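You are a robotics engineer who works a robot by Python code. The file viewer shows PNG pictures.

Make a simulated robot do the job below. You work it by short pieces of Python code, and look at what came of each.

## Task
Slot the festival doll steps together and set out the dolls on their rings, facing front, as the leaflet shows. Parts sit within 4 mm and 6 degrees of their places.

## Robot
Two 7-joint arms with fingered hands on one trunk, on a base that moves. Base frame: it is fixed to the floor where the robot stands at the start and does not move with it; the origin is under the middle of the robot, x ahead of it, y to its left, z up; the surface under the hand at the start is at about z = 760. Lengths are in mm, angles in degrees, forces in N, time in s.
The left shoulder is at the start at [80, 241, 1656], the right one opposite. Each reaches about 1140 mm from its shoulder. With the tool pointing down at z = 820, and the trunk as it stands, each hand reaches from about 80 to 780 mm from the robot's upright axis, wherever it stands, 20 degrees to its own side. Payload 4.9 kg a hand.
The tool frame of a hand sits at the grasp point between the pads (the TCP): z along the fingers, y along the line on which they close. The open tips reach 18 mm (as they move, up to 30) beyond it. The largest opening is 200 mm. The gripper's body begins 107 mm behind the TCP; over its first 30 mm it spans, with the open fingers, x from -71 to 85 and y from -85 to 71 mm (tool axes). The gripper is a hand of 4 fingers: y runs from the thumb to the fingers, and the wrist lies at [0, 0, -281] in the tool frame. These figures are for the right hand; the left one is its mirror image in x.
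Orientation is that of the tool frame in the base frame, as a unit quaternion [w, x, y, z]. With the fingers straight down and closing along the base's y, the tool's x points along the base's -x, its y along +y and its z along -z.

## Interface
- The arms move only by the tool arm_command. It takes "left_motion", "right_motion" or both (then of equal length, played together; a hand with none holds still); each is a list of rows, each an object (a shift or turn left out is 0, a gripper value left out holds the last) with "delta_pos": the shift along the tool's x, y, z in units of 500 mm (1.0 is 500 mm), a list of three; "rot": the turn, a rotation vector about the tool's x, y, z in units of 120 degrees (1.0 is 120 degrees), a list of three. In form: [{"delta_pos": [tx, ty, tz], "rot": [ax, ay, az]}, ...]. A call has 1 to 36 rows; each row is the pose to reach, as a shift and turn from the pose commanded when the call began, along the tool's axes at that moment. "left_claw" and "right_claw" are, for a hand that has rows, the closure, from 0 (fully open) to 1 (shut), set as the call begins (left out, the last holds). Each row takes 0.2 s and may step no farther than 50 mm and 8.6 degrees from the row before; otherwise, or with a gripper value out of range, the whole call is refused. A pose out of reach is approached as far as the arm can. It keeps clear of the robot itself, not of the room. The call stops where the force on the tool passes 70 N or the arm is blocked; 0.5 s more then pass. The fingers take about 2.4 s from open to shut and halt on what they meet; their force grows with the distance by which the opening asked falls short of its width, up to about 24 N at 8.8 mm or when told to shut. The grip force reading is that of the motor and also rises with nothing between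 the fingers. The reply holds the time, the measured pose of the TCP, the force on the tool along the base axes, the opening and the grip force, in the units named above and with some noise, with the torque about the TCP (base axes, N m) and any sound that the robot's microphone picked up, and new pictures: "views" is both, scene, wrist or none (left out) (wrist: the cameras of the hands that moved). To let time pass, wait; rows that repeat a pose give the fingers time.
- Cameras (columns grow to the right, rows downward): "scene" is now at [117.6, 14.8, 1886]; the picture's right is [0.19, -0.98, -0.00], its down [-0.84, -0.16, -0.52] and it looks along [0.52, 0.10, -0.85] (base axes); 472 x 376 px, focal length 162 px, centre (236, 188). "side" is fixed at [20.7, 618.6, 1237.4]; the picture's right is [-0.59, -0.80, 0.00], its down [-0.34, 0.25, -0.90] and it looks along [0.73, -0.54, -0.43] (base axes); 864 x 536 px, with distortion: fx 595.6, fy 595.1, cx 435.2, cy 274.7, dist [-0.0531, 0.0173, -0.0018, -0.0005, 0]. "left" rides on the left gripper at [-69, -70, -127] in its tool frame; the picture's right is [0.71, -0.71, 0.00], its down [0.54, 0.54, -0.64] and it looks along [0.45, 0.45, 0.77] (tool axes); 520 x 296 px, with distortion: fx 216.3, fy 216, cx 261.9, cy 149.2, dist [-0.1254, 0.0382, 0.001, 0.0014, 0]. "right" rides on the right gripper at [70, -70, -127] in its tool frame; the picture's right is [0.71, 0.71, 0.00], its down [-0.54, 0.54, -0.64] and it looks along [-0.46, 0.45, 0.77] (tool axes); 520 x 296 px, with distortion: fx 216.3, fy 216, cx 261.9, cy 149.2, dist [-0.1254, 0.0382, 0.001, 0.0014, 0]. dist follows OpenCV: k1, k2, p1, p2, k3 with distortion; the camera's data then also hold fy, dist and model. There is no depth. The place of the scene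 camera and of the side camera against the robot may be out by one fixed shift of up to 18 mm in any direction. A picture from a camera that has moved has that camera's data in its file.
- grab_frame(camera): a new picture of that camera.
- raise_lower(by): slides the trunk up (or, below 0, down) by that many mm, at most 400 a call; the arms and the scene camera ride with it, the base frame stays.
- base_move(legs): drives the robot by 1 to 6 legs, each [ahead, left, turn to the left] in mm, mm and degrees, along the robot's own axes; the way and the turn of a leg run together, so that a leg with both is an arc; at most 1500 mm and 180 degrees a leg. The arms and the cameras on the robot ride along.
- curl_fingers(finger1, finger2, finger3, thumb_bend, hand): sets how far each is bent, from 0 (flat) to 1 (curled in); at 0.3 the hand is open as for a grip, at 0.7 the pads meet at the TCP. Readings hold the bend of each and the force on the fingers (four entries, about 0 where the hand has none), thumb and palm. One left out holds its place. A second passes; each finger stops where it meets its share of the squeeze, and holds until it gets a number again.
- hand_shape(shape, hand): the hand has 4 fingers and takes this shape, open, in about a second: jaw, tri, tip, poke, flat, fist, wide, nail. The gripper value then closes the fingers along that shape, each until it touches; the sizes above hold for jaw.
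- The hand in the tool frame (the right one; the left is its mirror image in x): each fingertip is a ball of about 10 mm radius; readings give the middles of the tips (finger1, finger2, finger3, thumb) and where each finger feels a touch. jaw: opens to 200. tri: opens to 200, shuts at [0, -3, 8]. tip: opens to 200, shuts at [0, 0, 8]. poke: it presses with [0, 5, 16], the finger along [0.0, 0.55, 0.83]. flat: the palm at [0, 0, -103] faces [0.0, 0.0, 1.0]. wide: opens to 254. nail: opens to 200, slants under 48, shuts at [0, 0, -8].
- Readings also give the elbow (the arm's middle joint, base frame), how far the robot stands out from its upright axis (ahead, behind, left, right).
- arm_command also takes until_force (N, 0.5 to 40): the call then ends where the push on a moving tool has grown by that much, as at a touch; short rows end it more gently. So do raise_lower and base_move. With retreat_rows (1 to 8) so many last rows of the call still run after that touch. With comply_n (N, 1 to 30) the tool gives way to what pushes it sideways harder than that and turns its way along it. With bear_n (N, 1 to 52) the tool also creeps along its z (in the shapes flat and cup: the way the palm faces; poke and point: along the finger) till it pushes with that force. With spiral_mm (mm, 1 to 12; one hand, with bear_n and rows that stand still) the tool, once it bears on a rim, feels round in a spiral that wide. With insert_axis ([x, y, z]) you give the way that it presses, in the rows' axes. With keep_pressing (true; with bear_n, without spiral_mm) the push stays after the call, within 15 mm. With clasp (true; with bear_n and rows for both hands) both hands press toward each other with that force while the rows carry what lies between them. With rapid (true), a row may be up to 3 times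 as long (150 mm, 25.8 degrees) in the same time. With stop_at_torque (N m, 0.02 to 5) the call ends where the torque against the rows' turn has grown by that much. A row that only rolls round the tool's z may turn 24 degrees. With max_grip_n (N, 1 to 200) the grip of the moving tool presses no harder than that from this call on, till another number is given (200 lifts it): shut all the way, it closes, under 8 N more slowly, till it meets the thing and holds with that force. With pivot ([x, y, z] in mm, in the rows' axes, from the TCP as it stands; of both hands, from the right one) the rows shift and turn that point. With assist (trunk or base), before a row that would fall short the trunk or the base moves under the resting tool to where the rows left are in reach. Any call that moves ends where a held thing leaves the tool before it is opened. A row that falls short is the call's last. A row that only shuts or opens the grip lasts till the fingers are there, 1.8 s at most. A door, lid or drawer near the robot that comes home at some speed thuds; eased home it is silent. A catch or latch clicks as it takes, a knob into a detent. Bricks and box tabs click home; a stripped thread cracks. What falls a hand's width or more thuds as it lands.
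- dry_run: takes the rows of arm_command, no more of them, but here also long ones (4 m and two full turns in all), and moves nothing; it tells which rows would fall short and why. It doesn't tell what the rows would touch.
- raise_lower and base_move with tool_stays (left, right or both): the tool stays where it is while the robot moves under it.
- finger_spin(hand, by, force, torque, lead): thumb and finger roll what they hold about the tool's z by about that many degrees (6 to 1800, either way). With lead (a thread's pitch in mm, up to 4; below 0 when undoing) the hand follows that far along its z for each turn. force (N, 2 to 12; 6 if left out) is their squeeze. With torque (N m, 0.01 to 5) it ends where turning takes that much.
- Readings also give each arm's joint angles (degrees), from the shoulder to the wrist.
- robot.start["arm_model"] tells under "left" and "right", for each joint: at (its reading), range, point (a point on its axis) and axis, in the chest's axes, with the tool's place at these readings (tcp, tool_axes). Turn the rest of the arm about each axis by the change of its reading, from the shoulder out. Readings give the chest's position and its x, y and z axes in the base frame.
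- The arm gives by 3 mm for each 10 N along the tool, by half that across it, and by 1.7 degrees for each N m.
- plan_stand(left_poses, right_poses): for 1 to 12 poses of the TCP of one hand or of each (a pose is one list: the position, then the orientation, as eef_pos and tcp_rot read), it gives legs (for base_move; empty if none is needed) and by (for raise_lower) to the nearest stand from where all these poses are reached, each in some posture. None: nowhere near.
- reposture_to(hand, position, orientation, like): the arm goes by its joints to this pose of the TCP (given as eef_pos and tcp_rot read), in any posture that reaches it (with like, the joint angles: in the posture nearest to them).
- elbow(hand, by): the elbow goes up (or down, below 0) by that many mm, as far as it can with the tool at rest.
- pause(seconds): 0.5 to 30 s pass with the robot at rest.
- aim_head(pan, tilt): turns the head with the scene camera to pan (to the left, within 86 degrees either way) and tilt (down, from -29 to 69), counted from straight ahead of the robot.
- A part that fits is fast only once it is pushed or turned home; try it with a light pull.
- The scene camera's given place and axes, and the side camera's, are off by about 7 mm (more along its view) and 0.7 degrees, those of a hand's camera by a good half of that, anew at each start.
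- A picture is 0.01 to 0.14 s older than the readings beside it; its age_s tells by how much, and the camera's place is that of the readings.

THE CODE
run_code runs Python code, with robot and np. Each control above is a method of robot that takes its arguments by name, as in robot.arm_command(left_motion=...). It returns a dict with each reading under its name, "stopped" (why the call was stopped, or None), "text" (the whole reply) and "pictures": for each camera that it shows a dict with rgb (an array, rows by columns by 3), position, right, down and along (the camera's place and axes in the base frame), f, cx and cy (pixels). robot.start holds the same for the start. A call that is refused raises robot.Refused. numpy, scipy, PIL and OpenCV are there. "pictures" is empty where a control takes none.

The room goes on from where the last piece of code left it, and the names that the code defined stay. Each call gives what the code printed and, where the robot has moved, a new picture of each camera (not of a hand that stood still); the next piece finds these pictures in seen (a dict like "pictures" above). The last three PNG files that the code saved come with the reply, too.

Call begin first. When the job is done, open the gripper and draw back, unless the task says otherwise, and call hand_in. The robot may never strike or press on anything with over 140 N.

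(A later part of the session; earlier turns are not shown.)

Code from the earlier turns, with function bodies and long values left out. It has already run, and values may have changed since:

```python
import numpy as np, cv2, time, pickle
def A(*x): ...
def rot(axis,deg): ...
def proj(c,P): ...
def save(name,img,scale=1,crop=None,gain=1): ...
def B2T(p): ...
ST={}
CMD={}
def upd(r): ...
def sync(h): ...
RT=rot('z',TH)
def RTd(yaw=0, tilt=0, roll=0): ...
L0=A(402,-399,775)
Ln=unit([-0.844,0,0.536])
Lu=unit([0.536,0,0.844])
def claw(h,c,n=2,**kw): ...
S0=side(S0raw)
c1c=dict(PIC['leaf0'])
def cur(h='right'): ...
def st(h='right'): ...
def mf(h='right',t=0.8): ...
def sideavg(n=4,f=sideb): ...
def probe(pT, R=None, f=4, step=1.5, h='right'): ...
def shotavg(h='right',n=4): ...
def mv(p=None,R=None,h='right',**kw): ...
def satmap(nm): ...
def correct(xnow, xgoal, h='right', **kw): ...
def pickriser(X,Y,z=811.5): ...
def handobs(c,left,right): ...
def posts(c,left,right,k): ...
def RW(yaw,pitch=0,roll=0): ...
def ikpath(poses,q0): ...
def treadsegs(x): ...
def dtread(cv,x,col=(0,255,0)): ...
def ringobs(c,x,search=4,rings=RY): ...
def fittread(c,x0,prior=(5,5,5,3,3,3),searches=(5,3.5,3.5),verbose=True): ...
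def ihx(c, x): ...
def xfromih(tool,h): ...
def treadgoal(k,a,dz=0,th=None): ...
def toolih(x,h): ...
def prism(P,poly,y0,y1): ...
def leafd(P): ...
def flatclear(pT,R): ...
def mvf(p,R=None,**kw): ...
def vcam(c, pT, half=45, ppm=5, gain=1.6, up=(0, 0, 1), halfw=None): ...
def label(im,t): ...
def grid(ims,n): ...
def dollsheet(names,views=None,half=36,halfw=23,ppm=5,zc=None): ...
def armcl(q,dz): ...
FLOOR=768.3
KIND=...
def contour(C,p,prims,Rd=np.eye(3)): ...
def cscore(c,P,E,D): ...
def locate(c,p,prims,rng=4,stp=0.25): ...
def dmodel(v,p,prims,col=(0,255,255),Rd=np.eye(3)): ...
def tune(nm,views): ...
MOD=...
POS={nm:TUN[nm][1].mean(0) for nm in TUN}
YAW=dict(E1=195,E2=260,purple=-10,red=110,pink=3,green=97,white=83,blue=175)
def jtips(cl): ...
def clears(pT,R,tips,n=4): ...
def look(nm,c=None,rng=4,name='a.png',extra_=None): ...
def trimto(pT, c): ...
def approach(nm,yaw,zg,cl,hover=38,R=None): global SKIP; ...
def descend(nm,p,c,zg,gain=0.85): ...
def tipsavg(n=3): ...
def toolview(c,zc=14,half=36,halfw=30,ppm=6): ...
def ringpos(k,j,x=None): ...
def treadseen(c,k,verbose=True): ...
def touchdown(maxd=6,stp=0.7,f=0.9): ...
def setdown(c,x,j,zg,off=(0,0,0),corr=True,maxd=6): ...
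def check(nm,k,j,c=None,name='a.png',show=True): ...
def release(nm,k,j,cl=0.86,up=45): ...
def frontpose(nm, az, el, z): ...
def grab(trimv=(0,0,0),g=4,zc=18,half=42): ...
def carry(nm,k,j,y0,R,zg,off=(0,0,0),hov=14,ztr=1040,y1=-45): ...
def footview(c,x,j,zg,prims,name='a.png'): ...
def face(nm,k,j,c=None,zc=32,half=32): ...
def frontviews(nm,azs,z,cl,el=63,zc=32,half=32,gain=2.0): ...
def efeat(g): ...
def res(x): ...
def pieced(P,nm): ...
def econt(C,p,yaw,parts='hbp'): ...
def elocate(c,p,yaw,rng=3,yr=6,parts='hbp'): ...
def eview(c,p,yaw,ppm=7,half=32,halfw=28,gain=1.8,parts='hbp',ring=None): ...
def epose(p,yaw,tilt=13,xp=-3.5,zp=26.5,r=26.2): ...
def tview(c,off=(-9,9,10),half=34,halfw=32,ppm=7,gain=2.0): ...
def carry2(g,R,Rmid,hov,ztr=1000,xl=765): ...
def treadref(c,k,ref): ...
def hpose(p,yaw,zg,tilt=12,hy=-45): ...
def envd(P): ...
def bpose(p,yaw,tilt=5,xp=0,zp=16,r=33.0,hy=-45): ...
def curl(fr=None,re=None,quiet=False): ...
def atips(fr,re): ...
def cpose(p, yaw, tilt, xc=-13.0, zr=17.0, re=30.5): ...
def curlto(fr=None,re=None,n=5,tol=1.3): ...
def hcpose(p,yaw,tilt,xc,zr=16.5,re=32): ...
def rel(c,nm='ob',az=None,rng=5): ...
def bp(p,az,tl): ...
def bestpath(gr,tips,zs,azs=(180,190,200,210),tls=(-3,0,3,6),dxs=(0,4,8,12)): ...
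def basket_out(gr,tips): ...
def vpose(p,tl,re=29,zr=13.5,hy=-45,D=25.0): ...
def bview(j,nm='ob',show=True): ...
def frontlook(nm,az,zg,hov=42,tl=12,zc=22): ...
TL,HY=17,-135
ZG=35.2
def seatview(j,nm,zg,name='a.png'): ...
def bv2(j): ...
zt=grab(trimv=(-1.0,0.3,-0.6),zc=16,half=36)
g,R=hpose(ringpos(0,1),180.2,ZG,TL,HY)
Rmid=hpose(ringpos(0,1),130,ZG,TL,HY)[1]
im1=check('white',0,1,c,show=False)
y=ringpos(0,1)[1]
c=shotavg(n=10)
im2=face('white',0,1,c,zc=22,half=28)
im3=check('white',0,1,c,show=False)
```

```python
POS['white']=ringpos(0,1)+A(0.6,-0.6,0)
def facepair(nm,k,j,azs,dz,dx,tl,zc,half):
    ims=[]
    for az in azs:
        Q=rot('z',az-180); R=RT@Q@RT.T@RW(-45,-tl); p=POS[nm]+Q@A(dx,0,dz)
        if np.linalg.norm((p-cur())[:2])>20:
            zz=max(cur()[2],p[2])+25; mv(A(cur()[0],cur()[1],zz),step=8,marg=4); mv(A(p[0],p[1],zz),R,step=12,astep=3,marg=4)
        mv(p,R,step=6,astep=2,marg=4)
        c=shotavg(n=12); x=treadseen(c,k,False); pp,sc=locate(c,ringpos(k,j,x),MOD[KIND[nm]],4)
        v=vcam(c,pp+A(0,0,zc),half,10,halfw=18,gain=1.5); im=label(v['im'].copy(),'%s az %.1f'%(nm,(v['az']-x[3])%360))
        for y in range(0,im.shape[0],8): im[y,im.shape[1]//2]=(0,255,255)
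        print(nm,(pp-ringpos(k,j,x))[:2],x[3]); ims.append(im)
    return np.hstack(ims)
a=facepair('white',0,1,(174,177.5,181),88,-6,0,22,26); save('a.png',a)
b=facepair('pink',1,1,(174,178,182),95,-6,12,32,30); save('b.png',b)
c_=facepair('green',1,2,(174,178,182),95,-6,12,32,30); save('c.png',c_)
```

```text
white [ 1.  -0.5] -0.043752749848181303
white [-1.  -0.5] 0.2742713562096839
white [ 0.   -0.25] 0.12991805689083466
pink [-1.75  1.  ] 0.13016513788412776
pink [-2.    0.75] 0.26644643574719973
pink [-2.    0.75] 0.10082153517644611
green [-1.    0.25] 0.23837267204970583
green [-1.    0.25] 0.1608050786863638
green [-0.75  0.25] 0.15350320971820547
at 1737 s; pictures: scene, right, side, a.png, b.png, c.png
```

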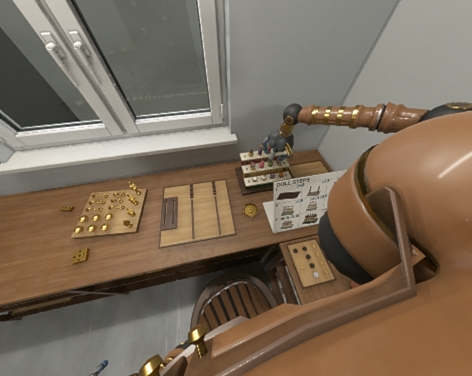

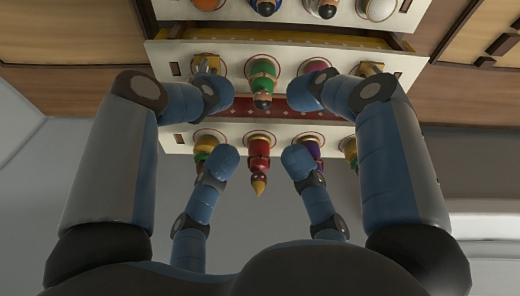

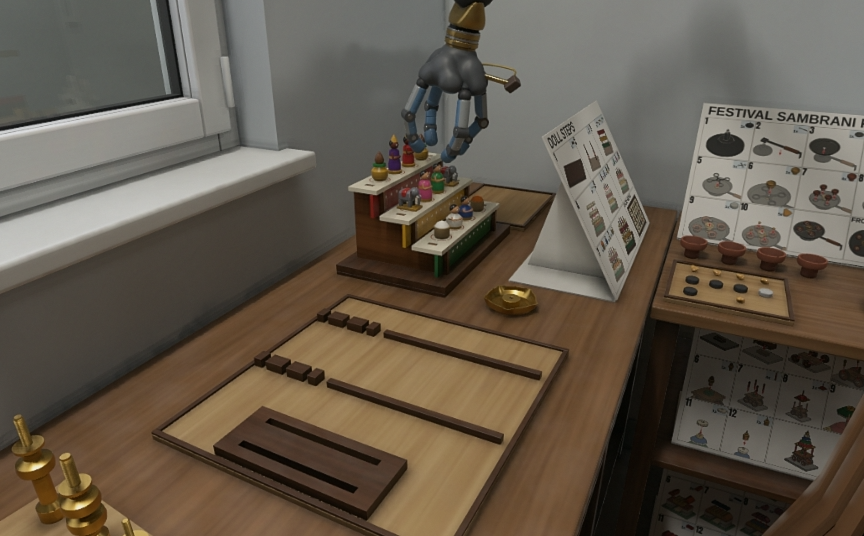

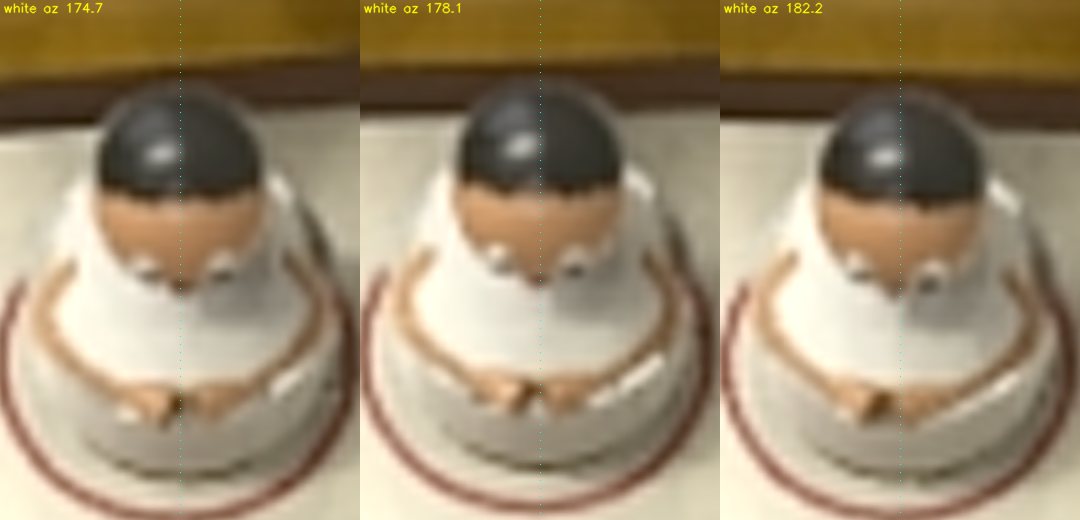

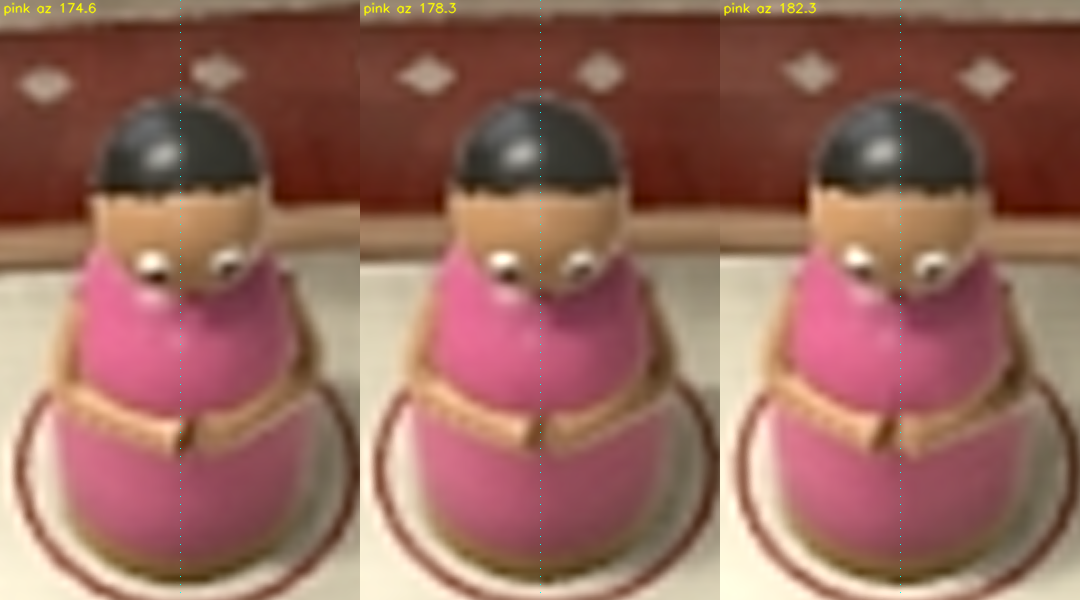

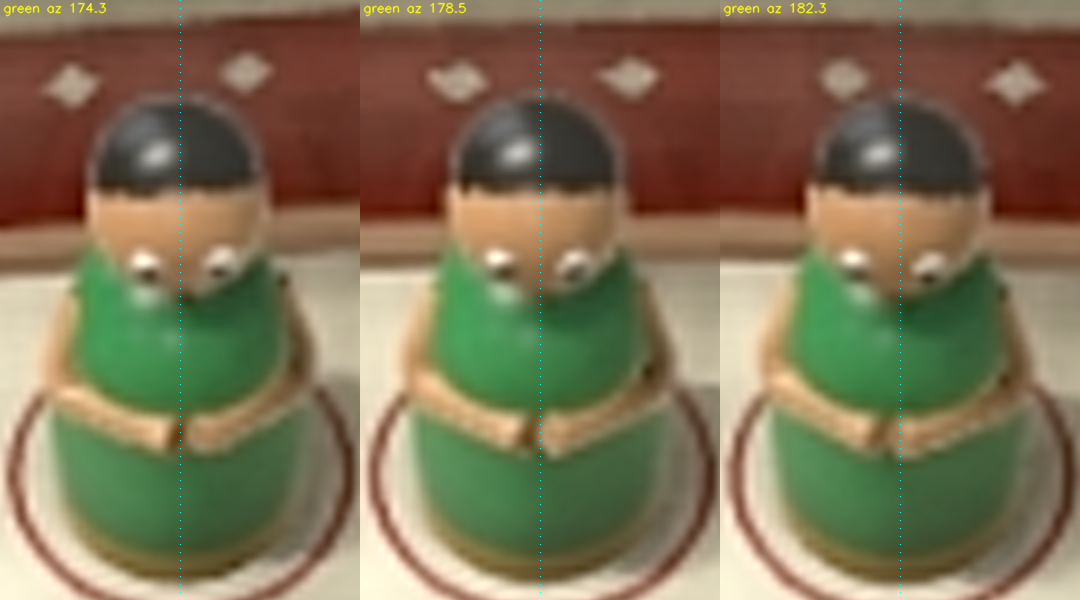

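```python
sync() if 0 else None
st()
mv(A(770,-470,1015),step=8,marg=4)
mv(A(735,-450,1040),RW(-45,-14),step=10,astep=2,marg=6); claw('right',0.25,6,quiet=True); st()
c=shotavg(n=12)
v=vcam(c,A(790,-450,895),115,4,halfw=150,gain=1.5); save('a.png',v['im']); print(v['el'])
import os,glob
print(sorted(glob.glob('*.png')))
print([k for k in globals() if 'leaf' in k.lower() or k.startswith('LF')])
```

```text
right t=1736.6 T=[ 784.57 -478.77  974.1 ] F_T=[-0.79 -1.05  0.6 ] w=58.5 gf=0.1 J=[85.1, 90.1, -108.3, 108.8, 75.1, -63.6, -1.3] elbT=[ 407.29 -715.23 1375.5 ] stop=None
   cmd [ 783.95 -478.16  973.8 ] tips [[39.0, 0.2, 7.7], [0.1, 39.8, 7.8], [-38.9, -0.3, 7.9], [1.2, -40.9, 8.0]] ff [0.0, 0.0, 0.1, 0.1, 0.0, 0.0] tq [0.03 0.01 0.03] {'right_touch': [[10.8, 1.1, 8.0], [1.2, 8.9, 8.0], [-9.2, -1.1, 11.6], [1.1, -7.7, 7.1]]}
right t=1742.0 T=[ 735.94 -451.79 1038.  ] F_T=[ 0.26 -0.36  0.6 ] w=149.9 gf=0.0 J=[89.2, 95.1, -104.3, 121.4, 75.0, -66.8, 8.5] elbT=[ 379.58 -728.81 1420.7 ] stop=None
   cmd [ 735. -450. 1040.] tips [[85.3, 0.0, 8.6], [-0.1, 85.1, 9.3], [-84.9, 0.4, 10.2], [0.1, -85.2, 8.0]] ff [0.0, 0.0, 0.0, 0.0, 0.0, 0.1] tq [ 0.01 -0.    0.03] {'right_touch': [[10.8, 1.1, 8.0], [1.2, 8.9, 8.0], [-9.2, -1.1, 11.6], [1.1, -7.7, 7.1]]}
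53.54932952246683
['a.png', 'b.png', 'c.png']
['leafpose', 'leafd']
at 1743 s; pictures: scene, right, side, a.png
```

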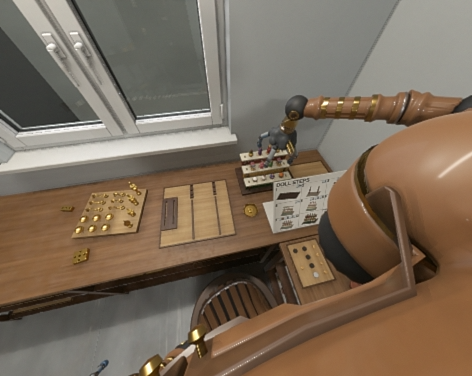

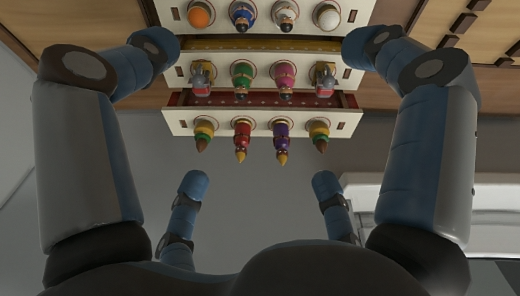

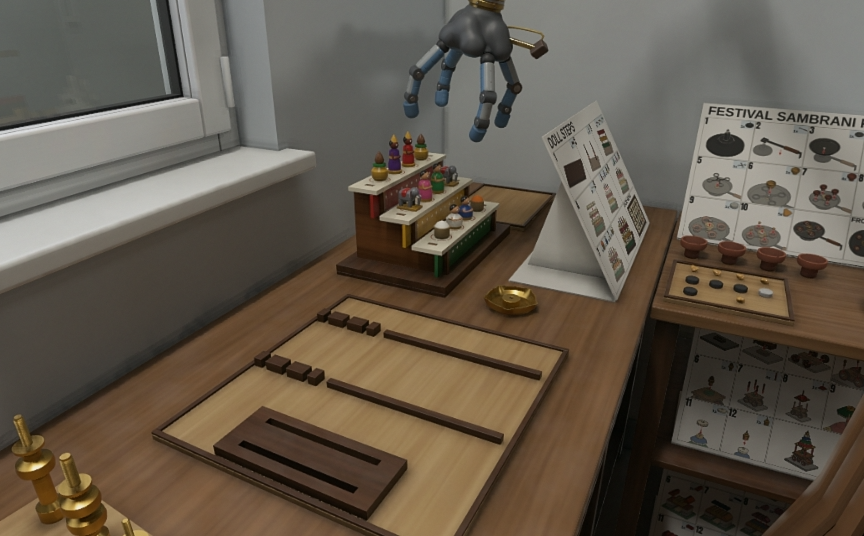

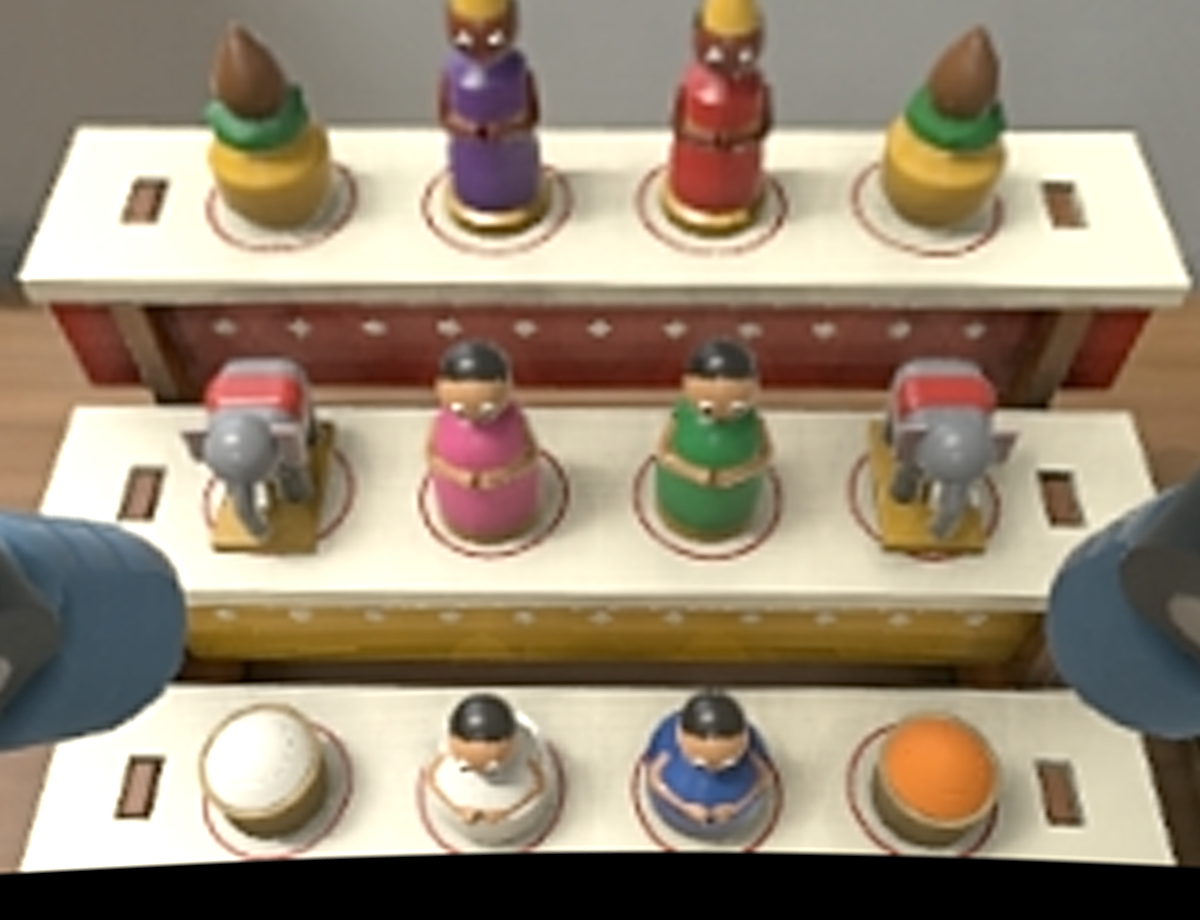

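```python
print(L0,Lu,Ln)
def leafrect(c,ppm=2.2):
    U,V=np.meshgrid(np.arange(0,440,1/ppm),np.arange(0,315,1/ppm))
    P=L0+Lu*(310-V)[...,None]; P[...,1]=-378-U
    uv=np.nan_to_num(proj(c,P@RT.T),nan=-10).astype(np.float32)
    h,w=c['rgb'].shape[:2]; cov=((uv[...,0]>0)&(uv[...,0]<w)&(uv[...,1]>0)&(uv[...,1]<h)).mean()
    return cv2.remap(c['rgb'],uv[...,0],uv[...,1],cv2.INTER_CUBIC),cov
cands=[]
for k in ['S','H','h3','b1','b2','S0','c1c','sv','cR','sR','c1_','s1_','sB','cg','c_a','cL','c3']:
    cc=globals()[k]
    try:
        C=B2T(cc['position']); im,cov=leafrect(cc,0.3); front=(C-L0)@Ln
        print(k,cc['rgb'].shape,np.round(C),'cov %.2f front %.0f'%(cov,front))
        if front>0 and cov>0.15: cands.append(k)
    except Exception as e: print(k,'err',e)
sN=sideavg(16)
save('a.png',leafrect(sN)[0],gain=1.3)
d=np.abs(sN['rgb'].astype(float)-S0['rgb'].astype(float)*sN['rgb'].mean()/S0['rgb'].mean()).mean(2) if S0['rgb'].shape==sN['rgb'].shape else None
if d is not None: save('b.png',np.vstack([S0['rgb'],np.dstack([np.clip(d*4,0,255).astype(np.uint8)]*3)]))
print(cands)
```

```text
[ 402. -399.  775.] [0.54 0.   0.84] [-0.84  0.    0.54]
S (536, 864, 3) [ 309.  536. 1237.] cov 1.00 front 327
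H (376, 472, 3) [ 111.  -42. 1886.] cov 1.00 front 841
h3 (376, 472, 3) [ 112.  -78. 1907.] cov 1.00 front 852
b1 (296, 520, 3) [ 284.  568. 1104.] cov 1.00 front 276
b2 (296, 520, 3) [175. 620. 982.] cov 0.68 front 302
S0 (536, 864, 3) [ 310.  545. 1228.] cov 1.00 front 321
c1c (296, 520, 3) [ 229. -608. 1084.] cov 1.00 front 312
sv (536, 864, 3) [ 309.  536. 1237.] cov 1.00 front 327
cR (296, 520, 3) [ 707.  -44. 1002.] cov 0.00 front -135
sR (536, 864, 3) [ 310.  545. 1228.] cov 1.00 front 321
c1_ (296, 520, 3) [ 732. -456. 1064.] cov 0.00 front -124
s1_ (536, 864, 3) [ 310.  545. 1228.] cov 1.00 front 321
sB (536, 864, 3) [ 307.  545. 1228.] cov 1.00 front 322
cg (296, 520, 3) [637. -42. 941.] cov 0.00 front -109
c_a (296, 520, 3) [507. 108. 944.] cov 0.07 front 2
cL (296, 520, 3) [ 702. -281. 1129.] cov 0.98 front -63
c3 (296, 520, 3) [ 796. -865.  914.] cov 0.06 front -258
['S', 'H', 'h3', 'b1', 'b2', 'S0', 'c1c', 'sv', 'sR', 's1_', 'sB']
at 1743 s; pictures: a.png, b.png
```

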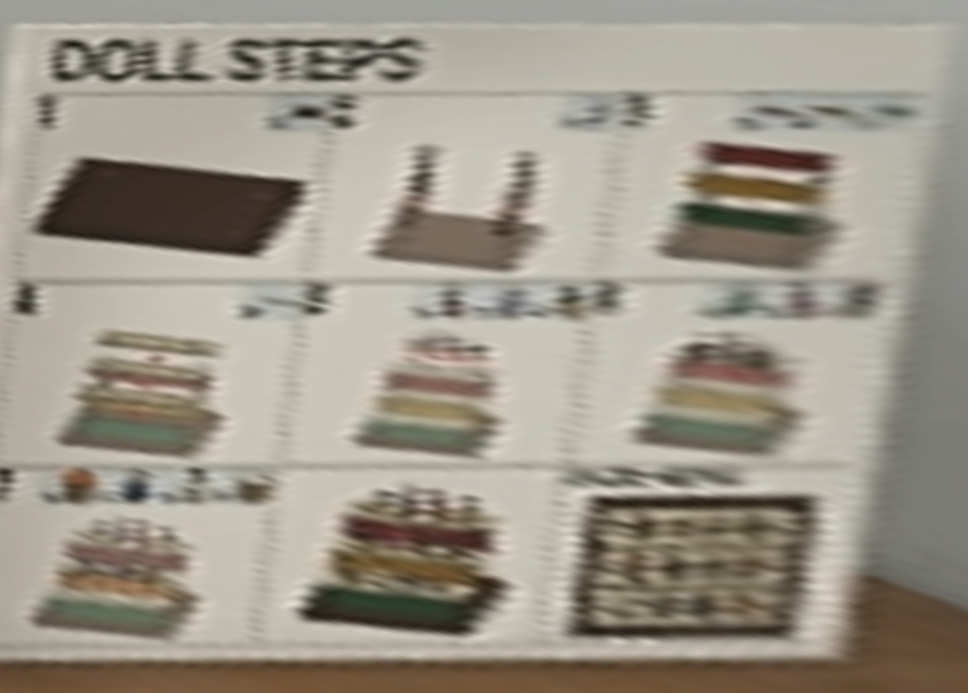

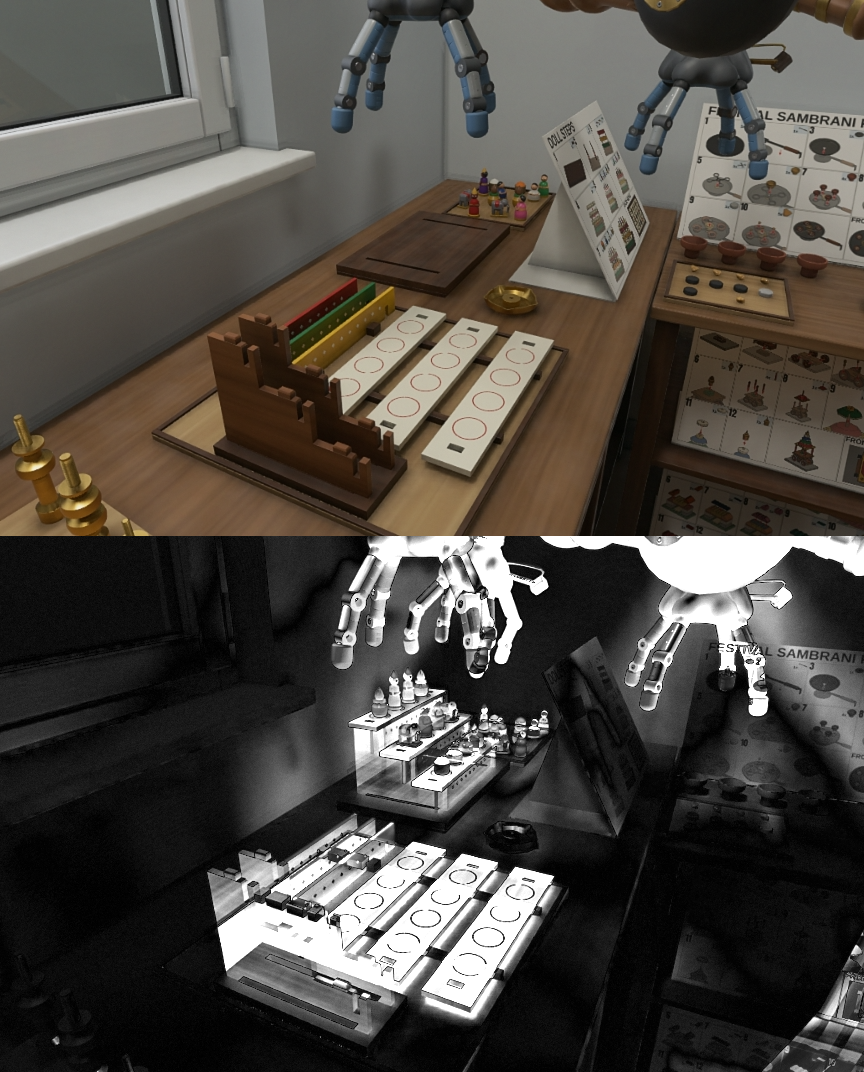

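```python
im,cov=leafrect(c1c,3.2)
save('a.png',im[int(im.shape[0]*0.38):],gain=1.5)
```

```text
at 1743 s; pictures: a.png
```

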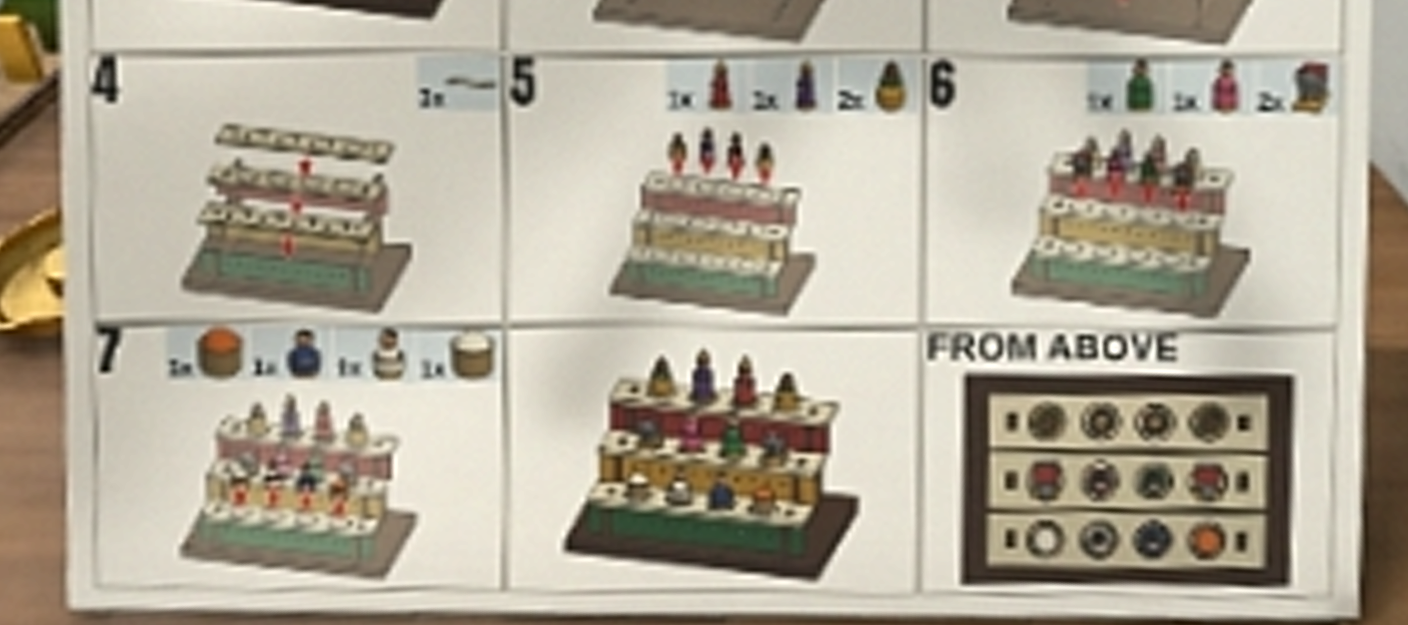

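```python
mv(A(800,-450,1055),RW(-45,-8),step=10,astep=2,marg=6)
c=shotavg(n=12); x=treadseen(c,2)
ims=[]
for nm,j in (('K2',0),('purple',1),('red',2),('K1',3)):
    gs=ringpos(2,j,x); p,sc=locate(c,gs,MOD[KIND[nm]],4); print(nm,(p-gs)[:2],'%.2f'%sc)
    v=vcam(c,gs+A(0,0,26),42,5,halfw=26,gain=1.4); dmodel(v,p,MOD[KIND[nm]]); dmodel(v,gs,[('c',0,18.75)],(0,255,0)); ims.append(v['im'])
save('a.png',np.hstack(ims))
# first elephant from its side
mv(A(780,-330,1045),step=15,marg=6); claw('right',0.55,4,quiet=True)
mv(A(790,-275,1020),RTd(-135),step=12,astep=5,marg=6)
mv(A(790,-270,990),step=10,marg=6)
c=shotavg(n=10); v=vcam(c,ringpos(1,0)+A(0,0,10),34,9,halfw=40,gain=1.3); print(v['az'],v['el']); save('b.png',v['im']); st()
```

```text
tread [ 853.23 -450.28  923.93    0.21    0.06    0.03] [37, 45, 42, 35] res 0.08 -0.04
K2 [-1.75 -0.75] 1.61
purple [ 1.75 -0.25] 1.57
red [-0.75  0.  ] 1.55
K1 [-0.75 -0.75] 1.47
90.34192527044705 50.08270849557931
right t=1755.2 T=[ 789.53 -271.77  989.4 ] F_T=[ 0.45  0.21 -0.9 ] w=89.9 gf=0.1 J=[61.7, 87.7, -102.9, 102.8, 84.5, -77.8, 104.6] elbT=[ 546.91 -599.2  1362.7 ] stop=None
   cmd [ 790. -270.  990.] tips [[54.2, -0.3, 8.5], [-0.6, 55.0, 7.8], [-53.7, 0.0, 8.2], [-0.6, -54.6, 7.9]] ff [0.1, 0.0, 0.1, 0.0, 0.0, 0.0] tq [-0.02 -0.02  0.03] {'right_touch': [[10.8, 1.1, 8.0], [1.2, 8.9, 8.0], [-9.2, -1.1, 11.6], [1.1, -7.7, 7.1]]}
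at 1755 s; pictures: scene, right, side, a.png, b.png
```

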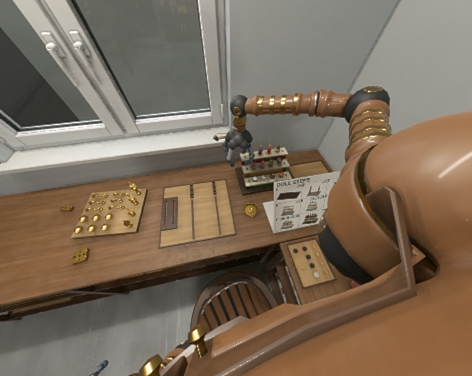

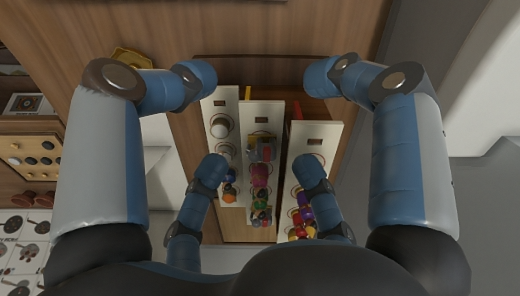

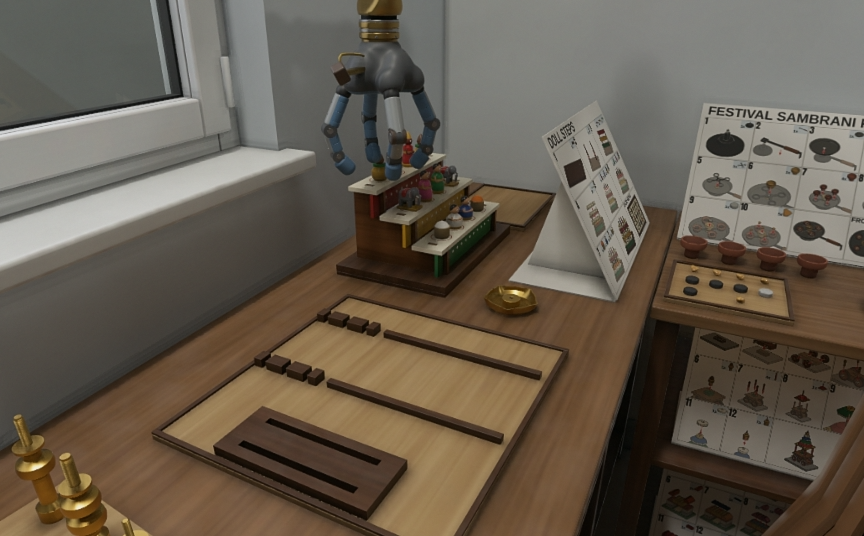

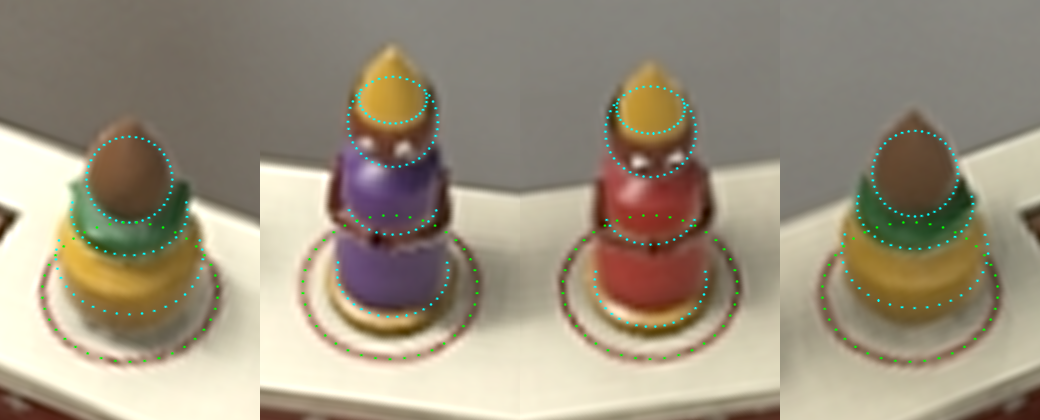

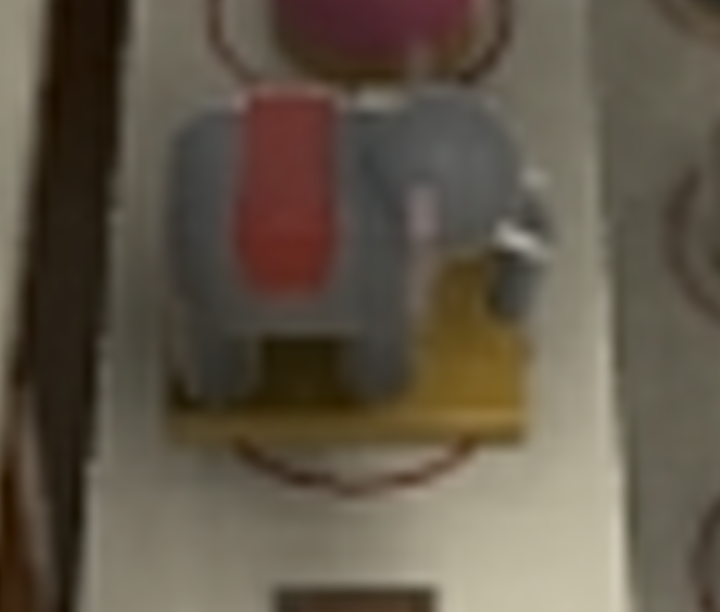

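```python
mv(A(770,-260,1100),step=15,marg=8)
mv(A(660,-200,1160),RTd(-90),step=20,astep=5,marg=20)
claw('right',0.0,8,quiet=True)
s1=sideavg(8); r=upd(robot.pause(seconds=5)); s2=sideavg(8); st()
print(clears(cur(),CMD['right'][1],jtips(0.0)))
crop=lambda s:cv2.resize(s['rgb'][115:305,325:575],None,fx=4,fy=4,interpolation=cv2.INTER_CUBIC)
save('a.png',crop(s2),gain=1.4)
print('largest change',np.abs(cv2.GaussianBlur(s1['rgb'].astype(np.float32)-s2['rgb'].astype(np.float32),(0,0),1))[115:305,325:575].max())
```

```text
right t=1768.0 T=[ 659.7 -202.4 1160. ] F_T=[ 0.79 -0.65 -0.2 ] w=199.8 gf=0.1 J=[62.7, 98.2, -87.9, 124.4, 97.6, -87.0, 79.4] elbT=[ 536.88 -603.37 1452.9 ] stop=None
   cmd [ 660. -200. 1160.] tips [[109.4, 0.6, 8.1], [0.3, 110.3, 8.2], [-110.4, -0.5, 7.9], [-0.1, -109.8, 8.2]] ff [0.0, 0.0, 0.0, 0.0, 0.0, 0.1] tq [-0.01 -0.03  0.01] {'right_touch': [[10.8, 1.1, 8.0], [1.2, 8.9, 8.0], [-9.2, -1.1, 11.6], [1.1, -7.7, 7.1]]}
[('leaf', 154.0), ('wall', 196.0), ('sill', 227.2), ('K2', 242.8)]
largest change 0.9357714
at 1768 s; pictures: scene, right, side, a.png
```

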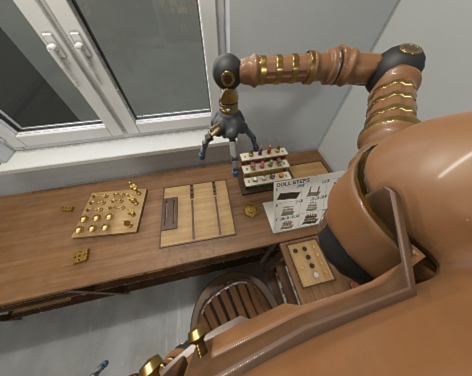

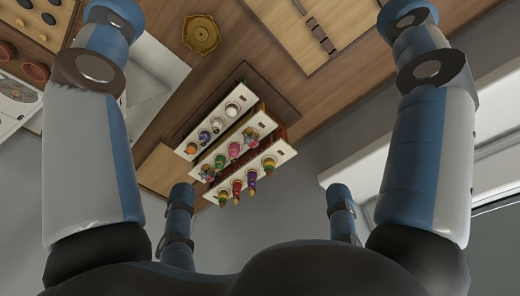

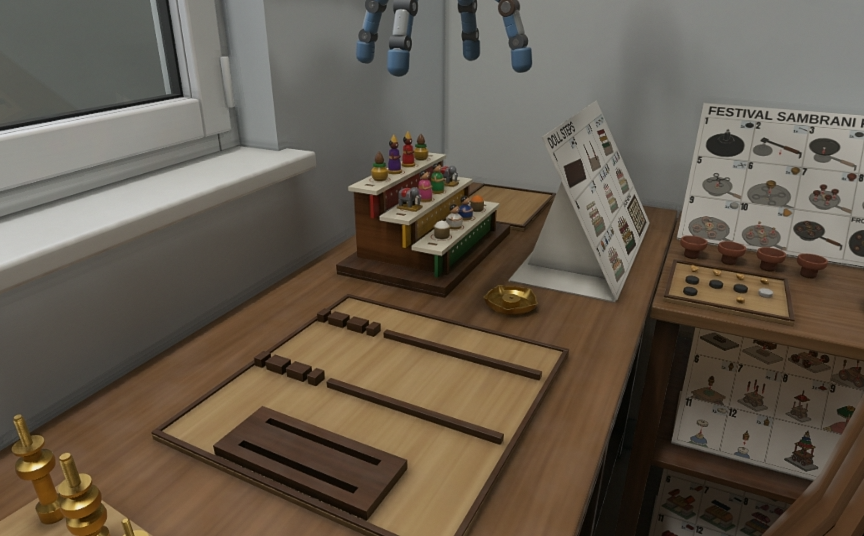

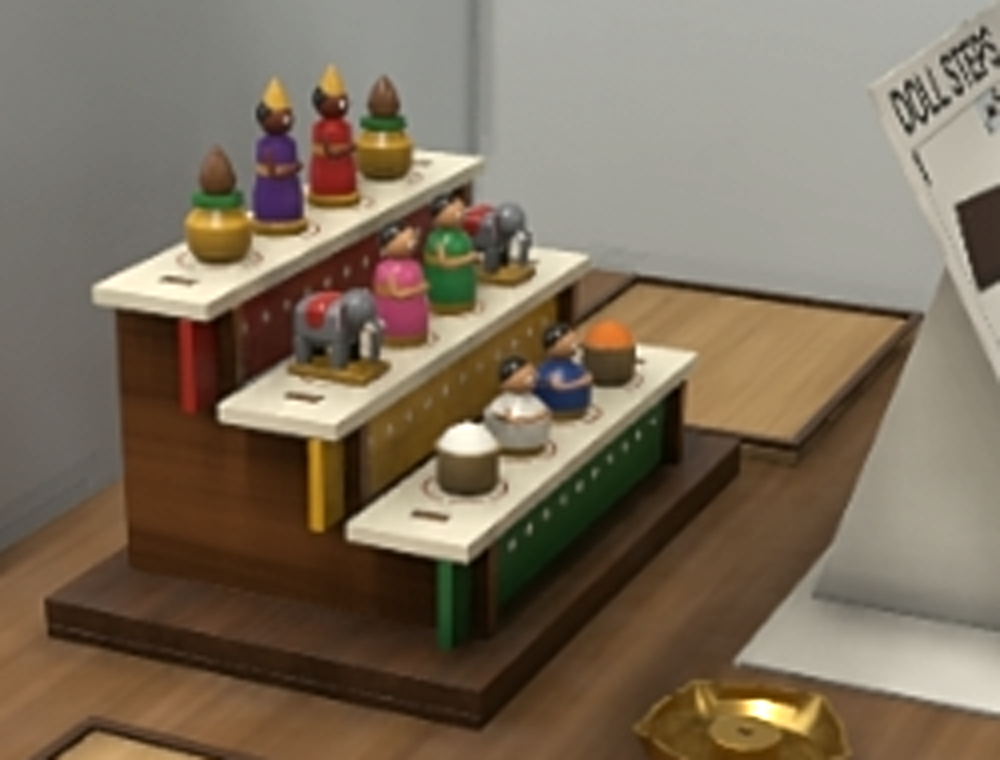

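Request:
hand_in()

```text
Handed in.
```

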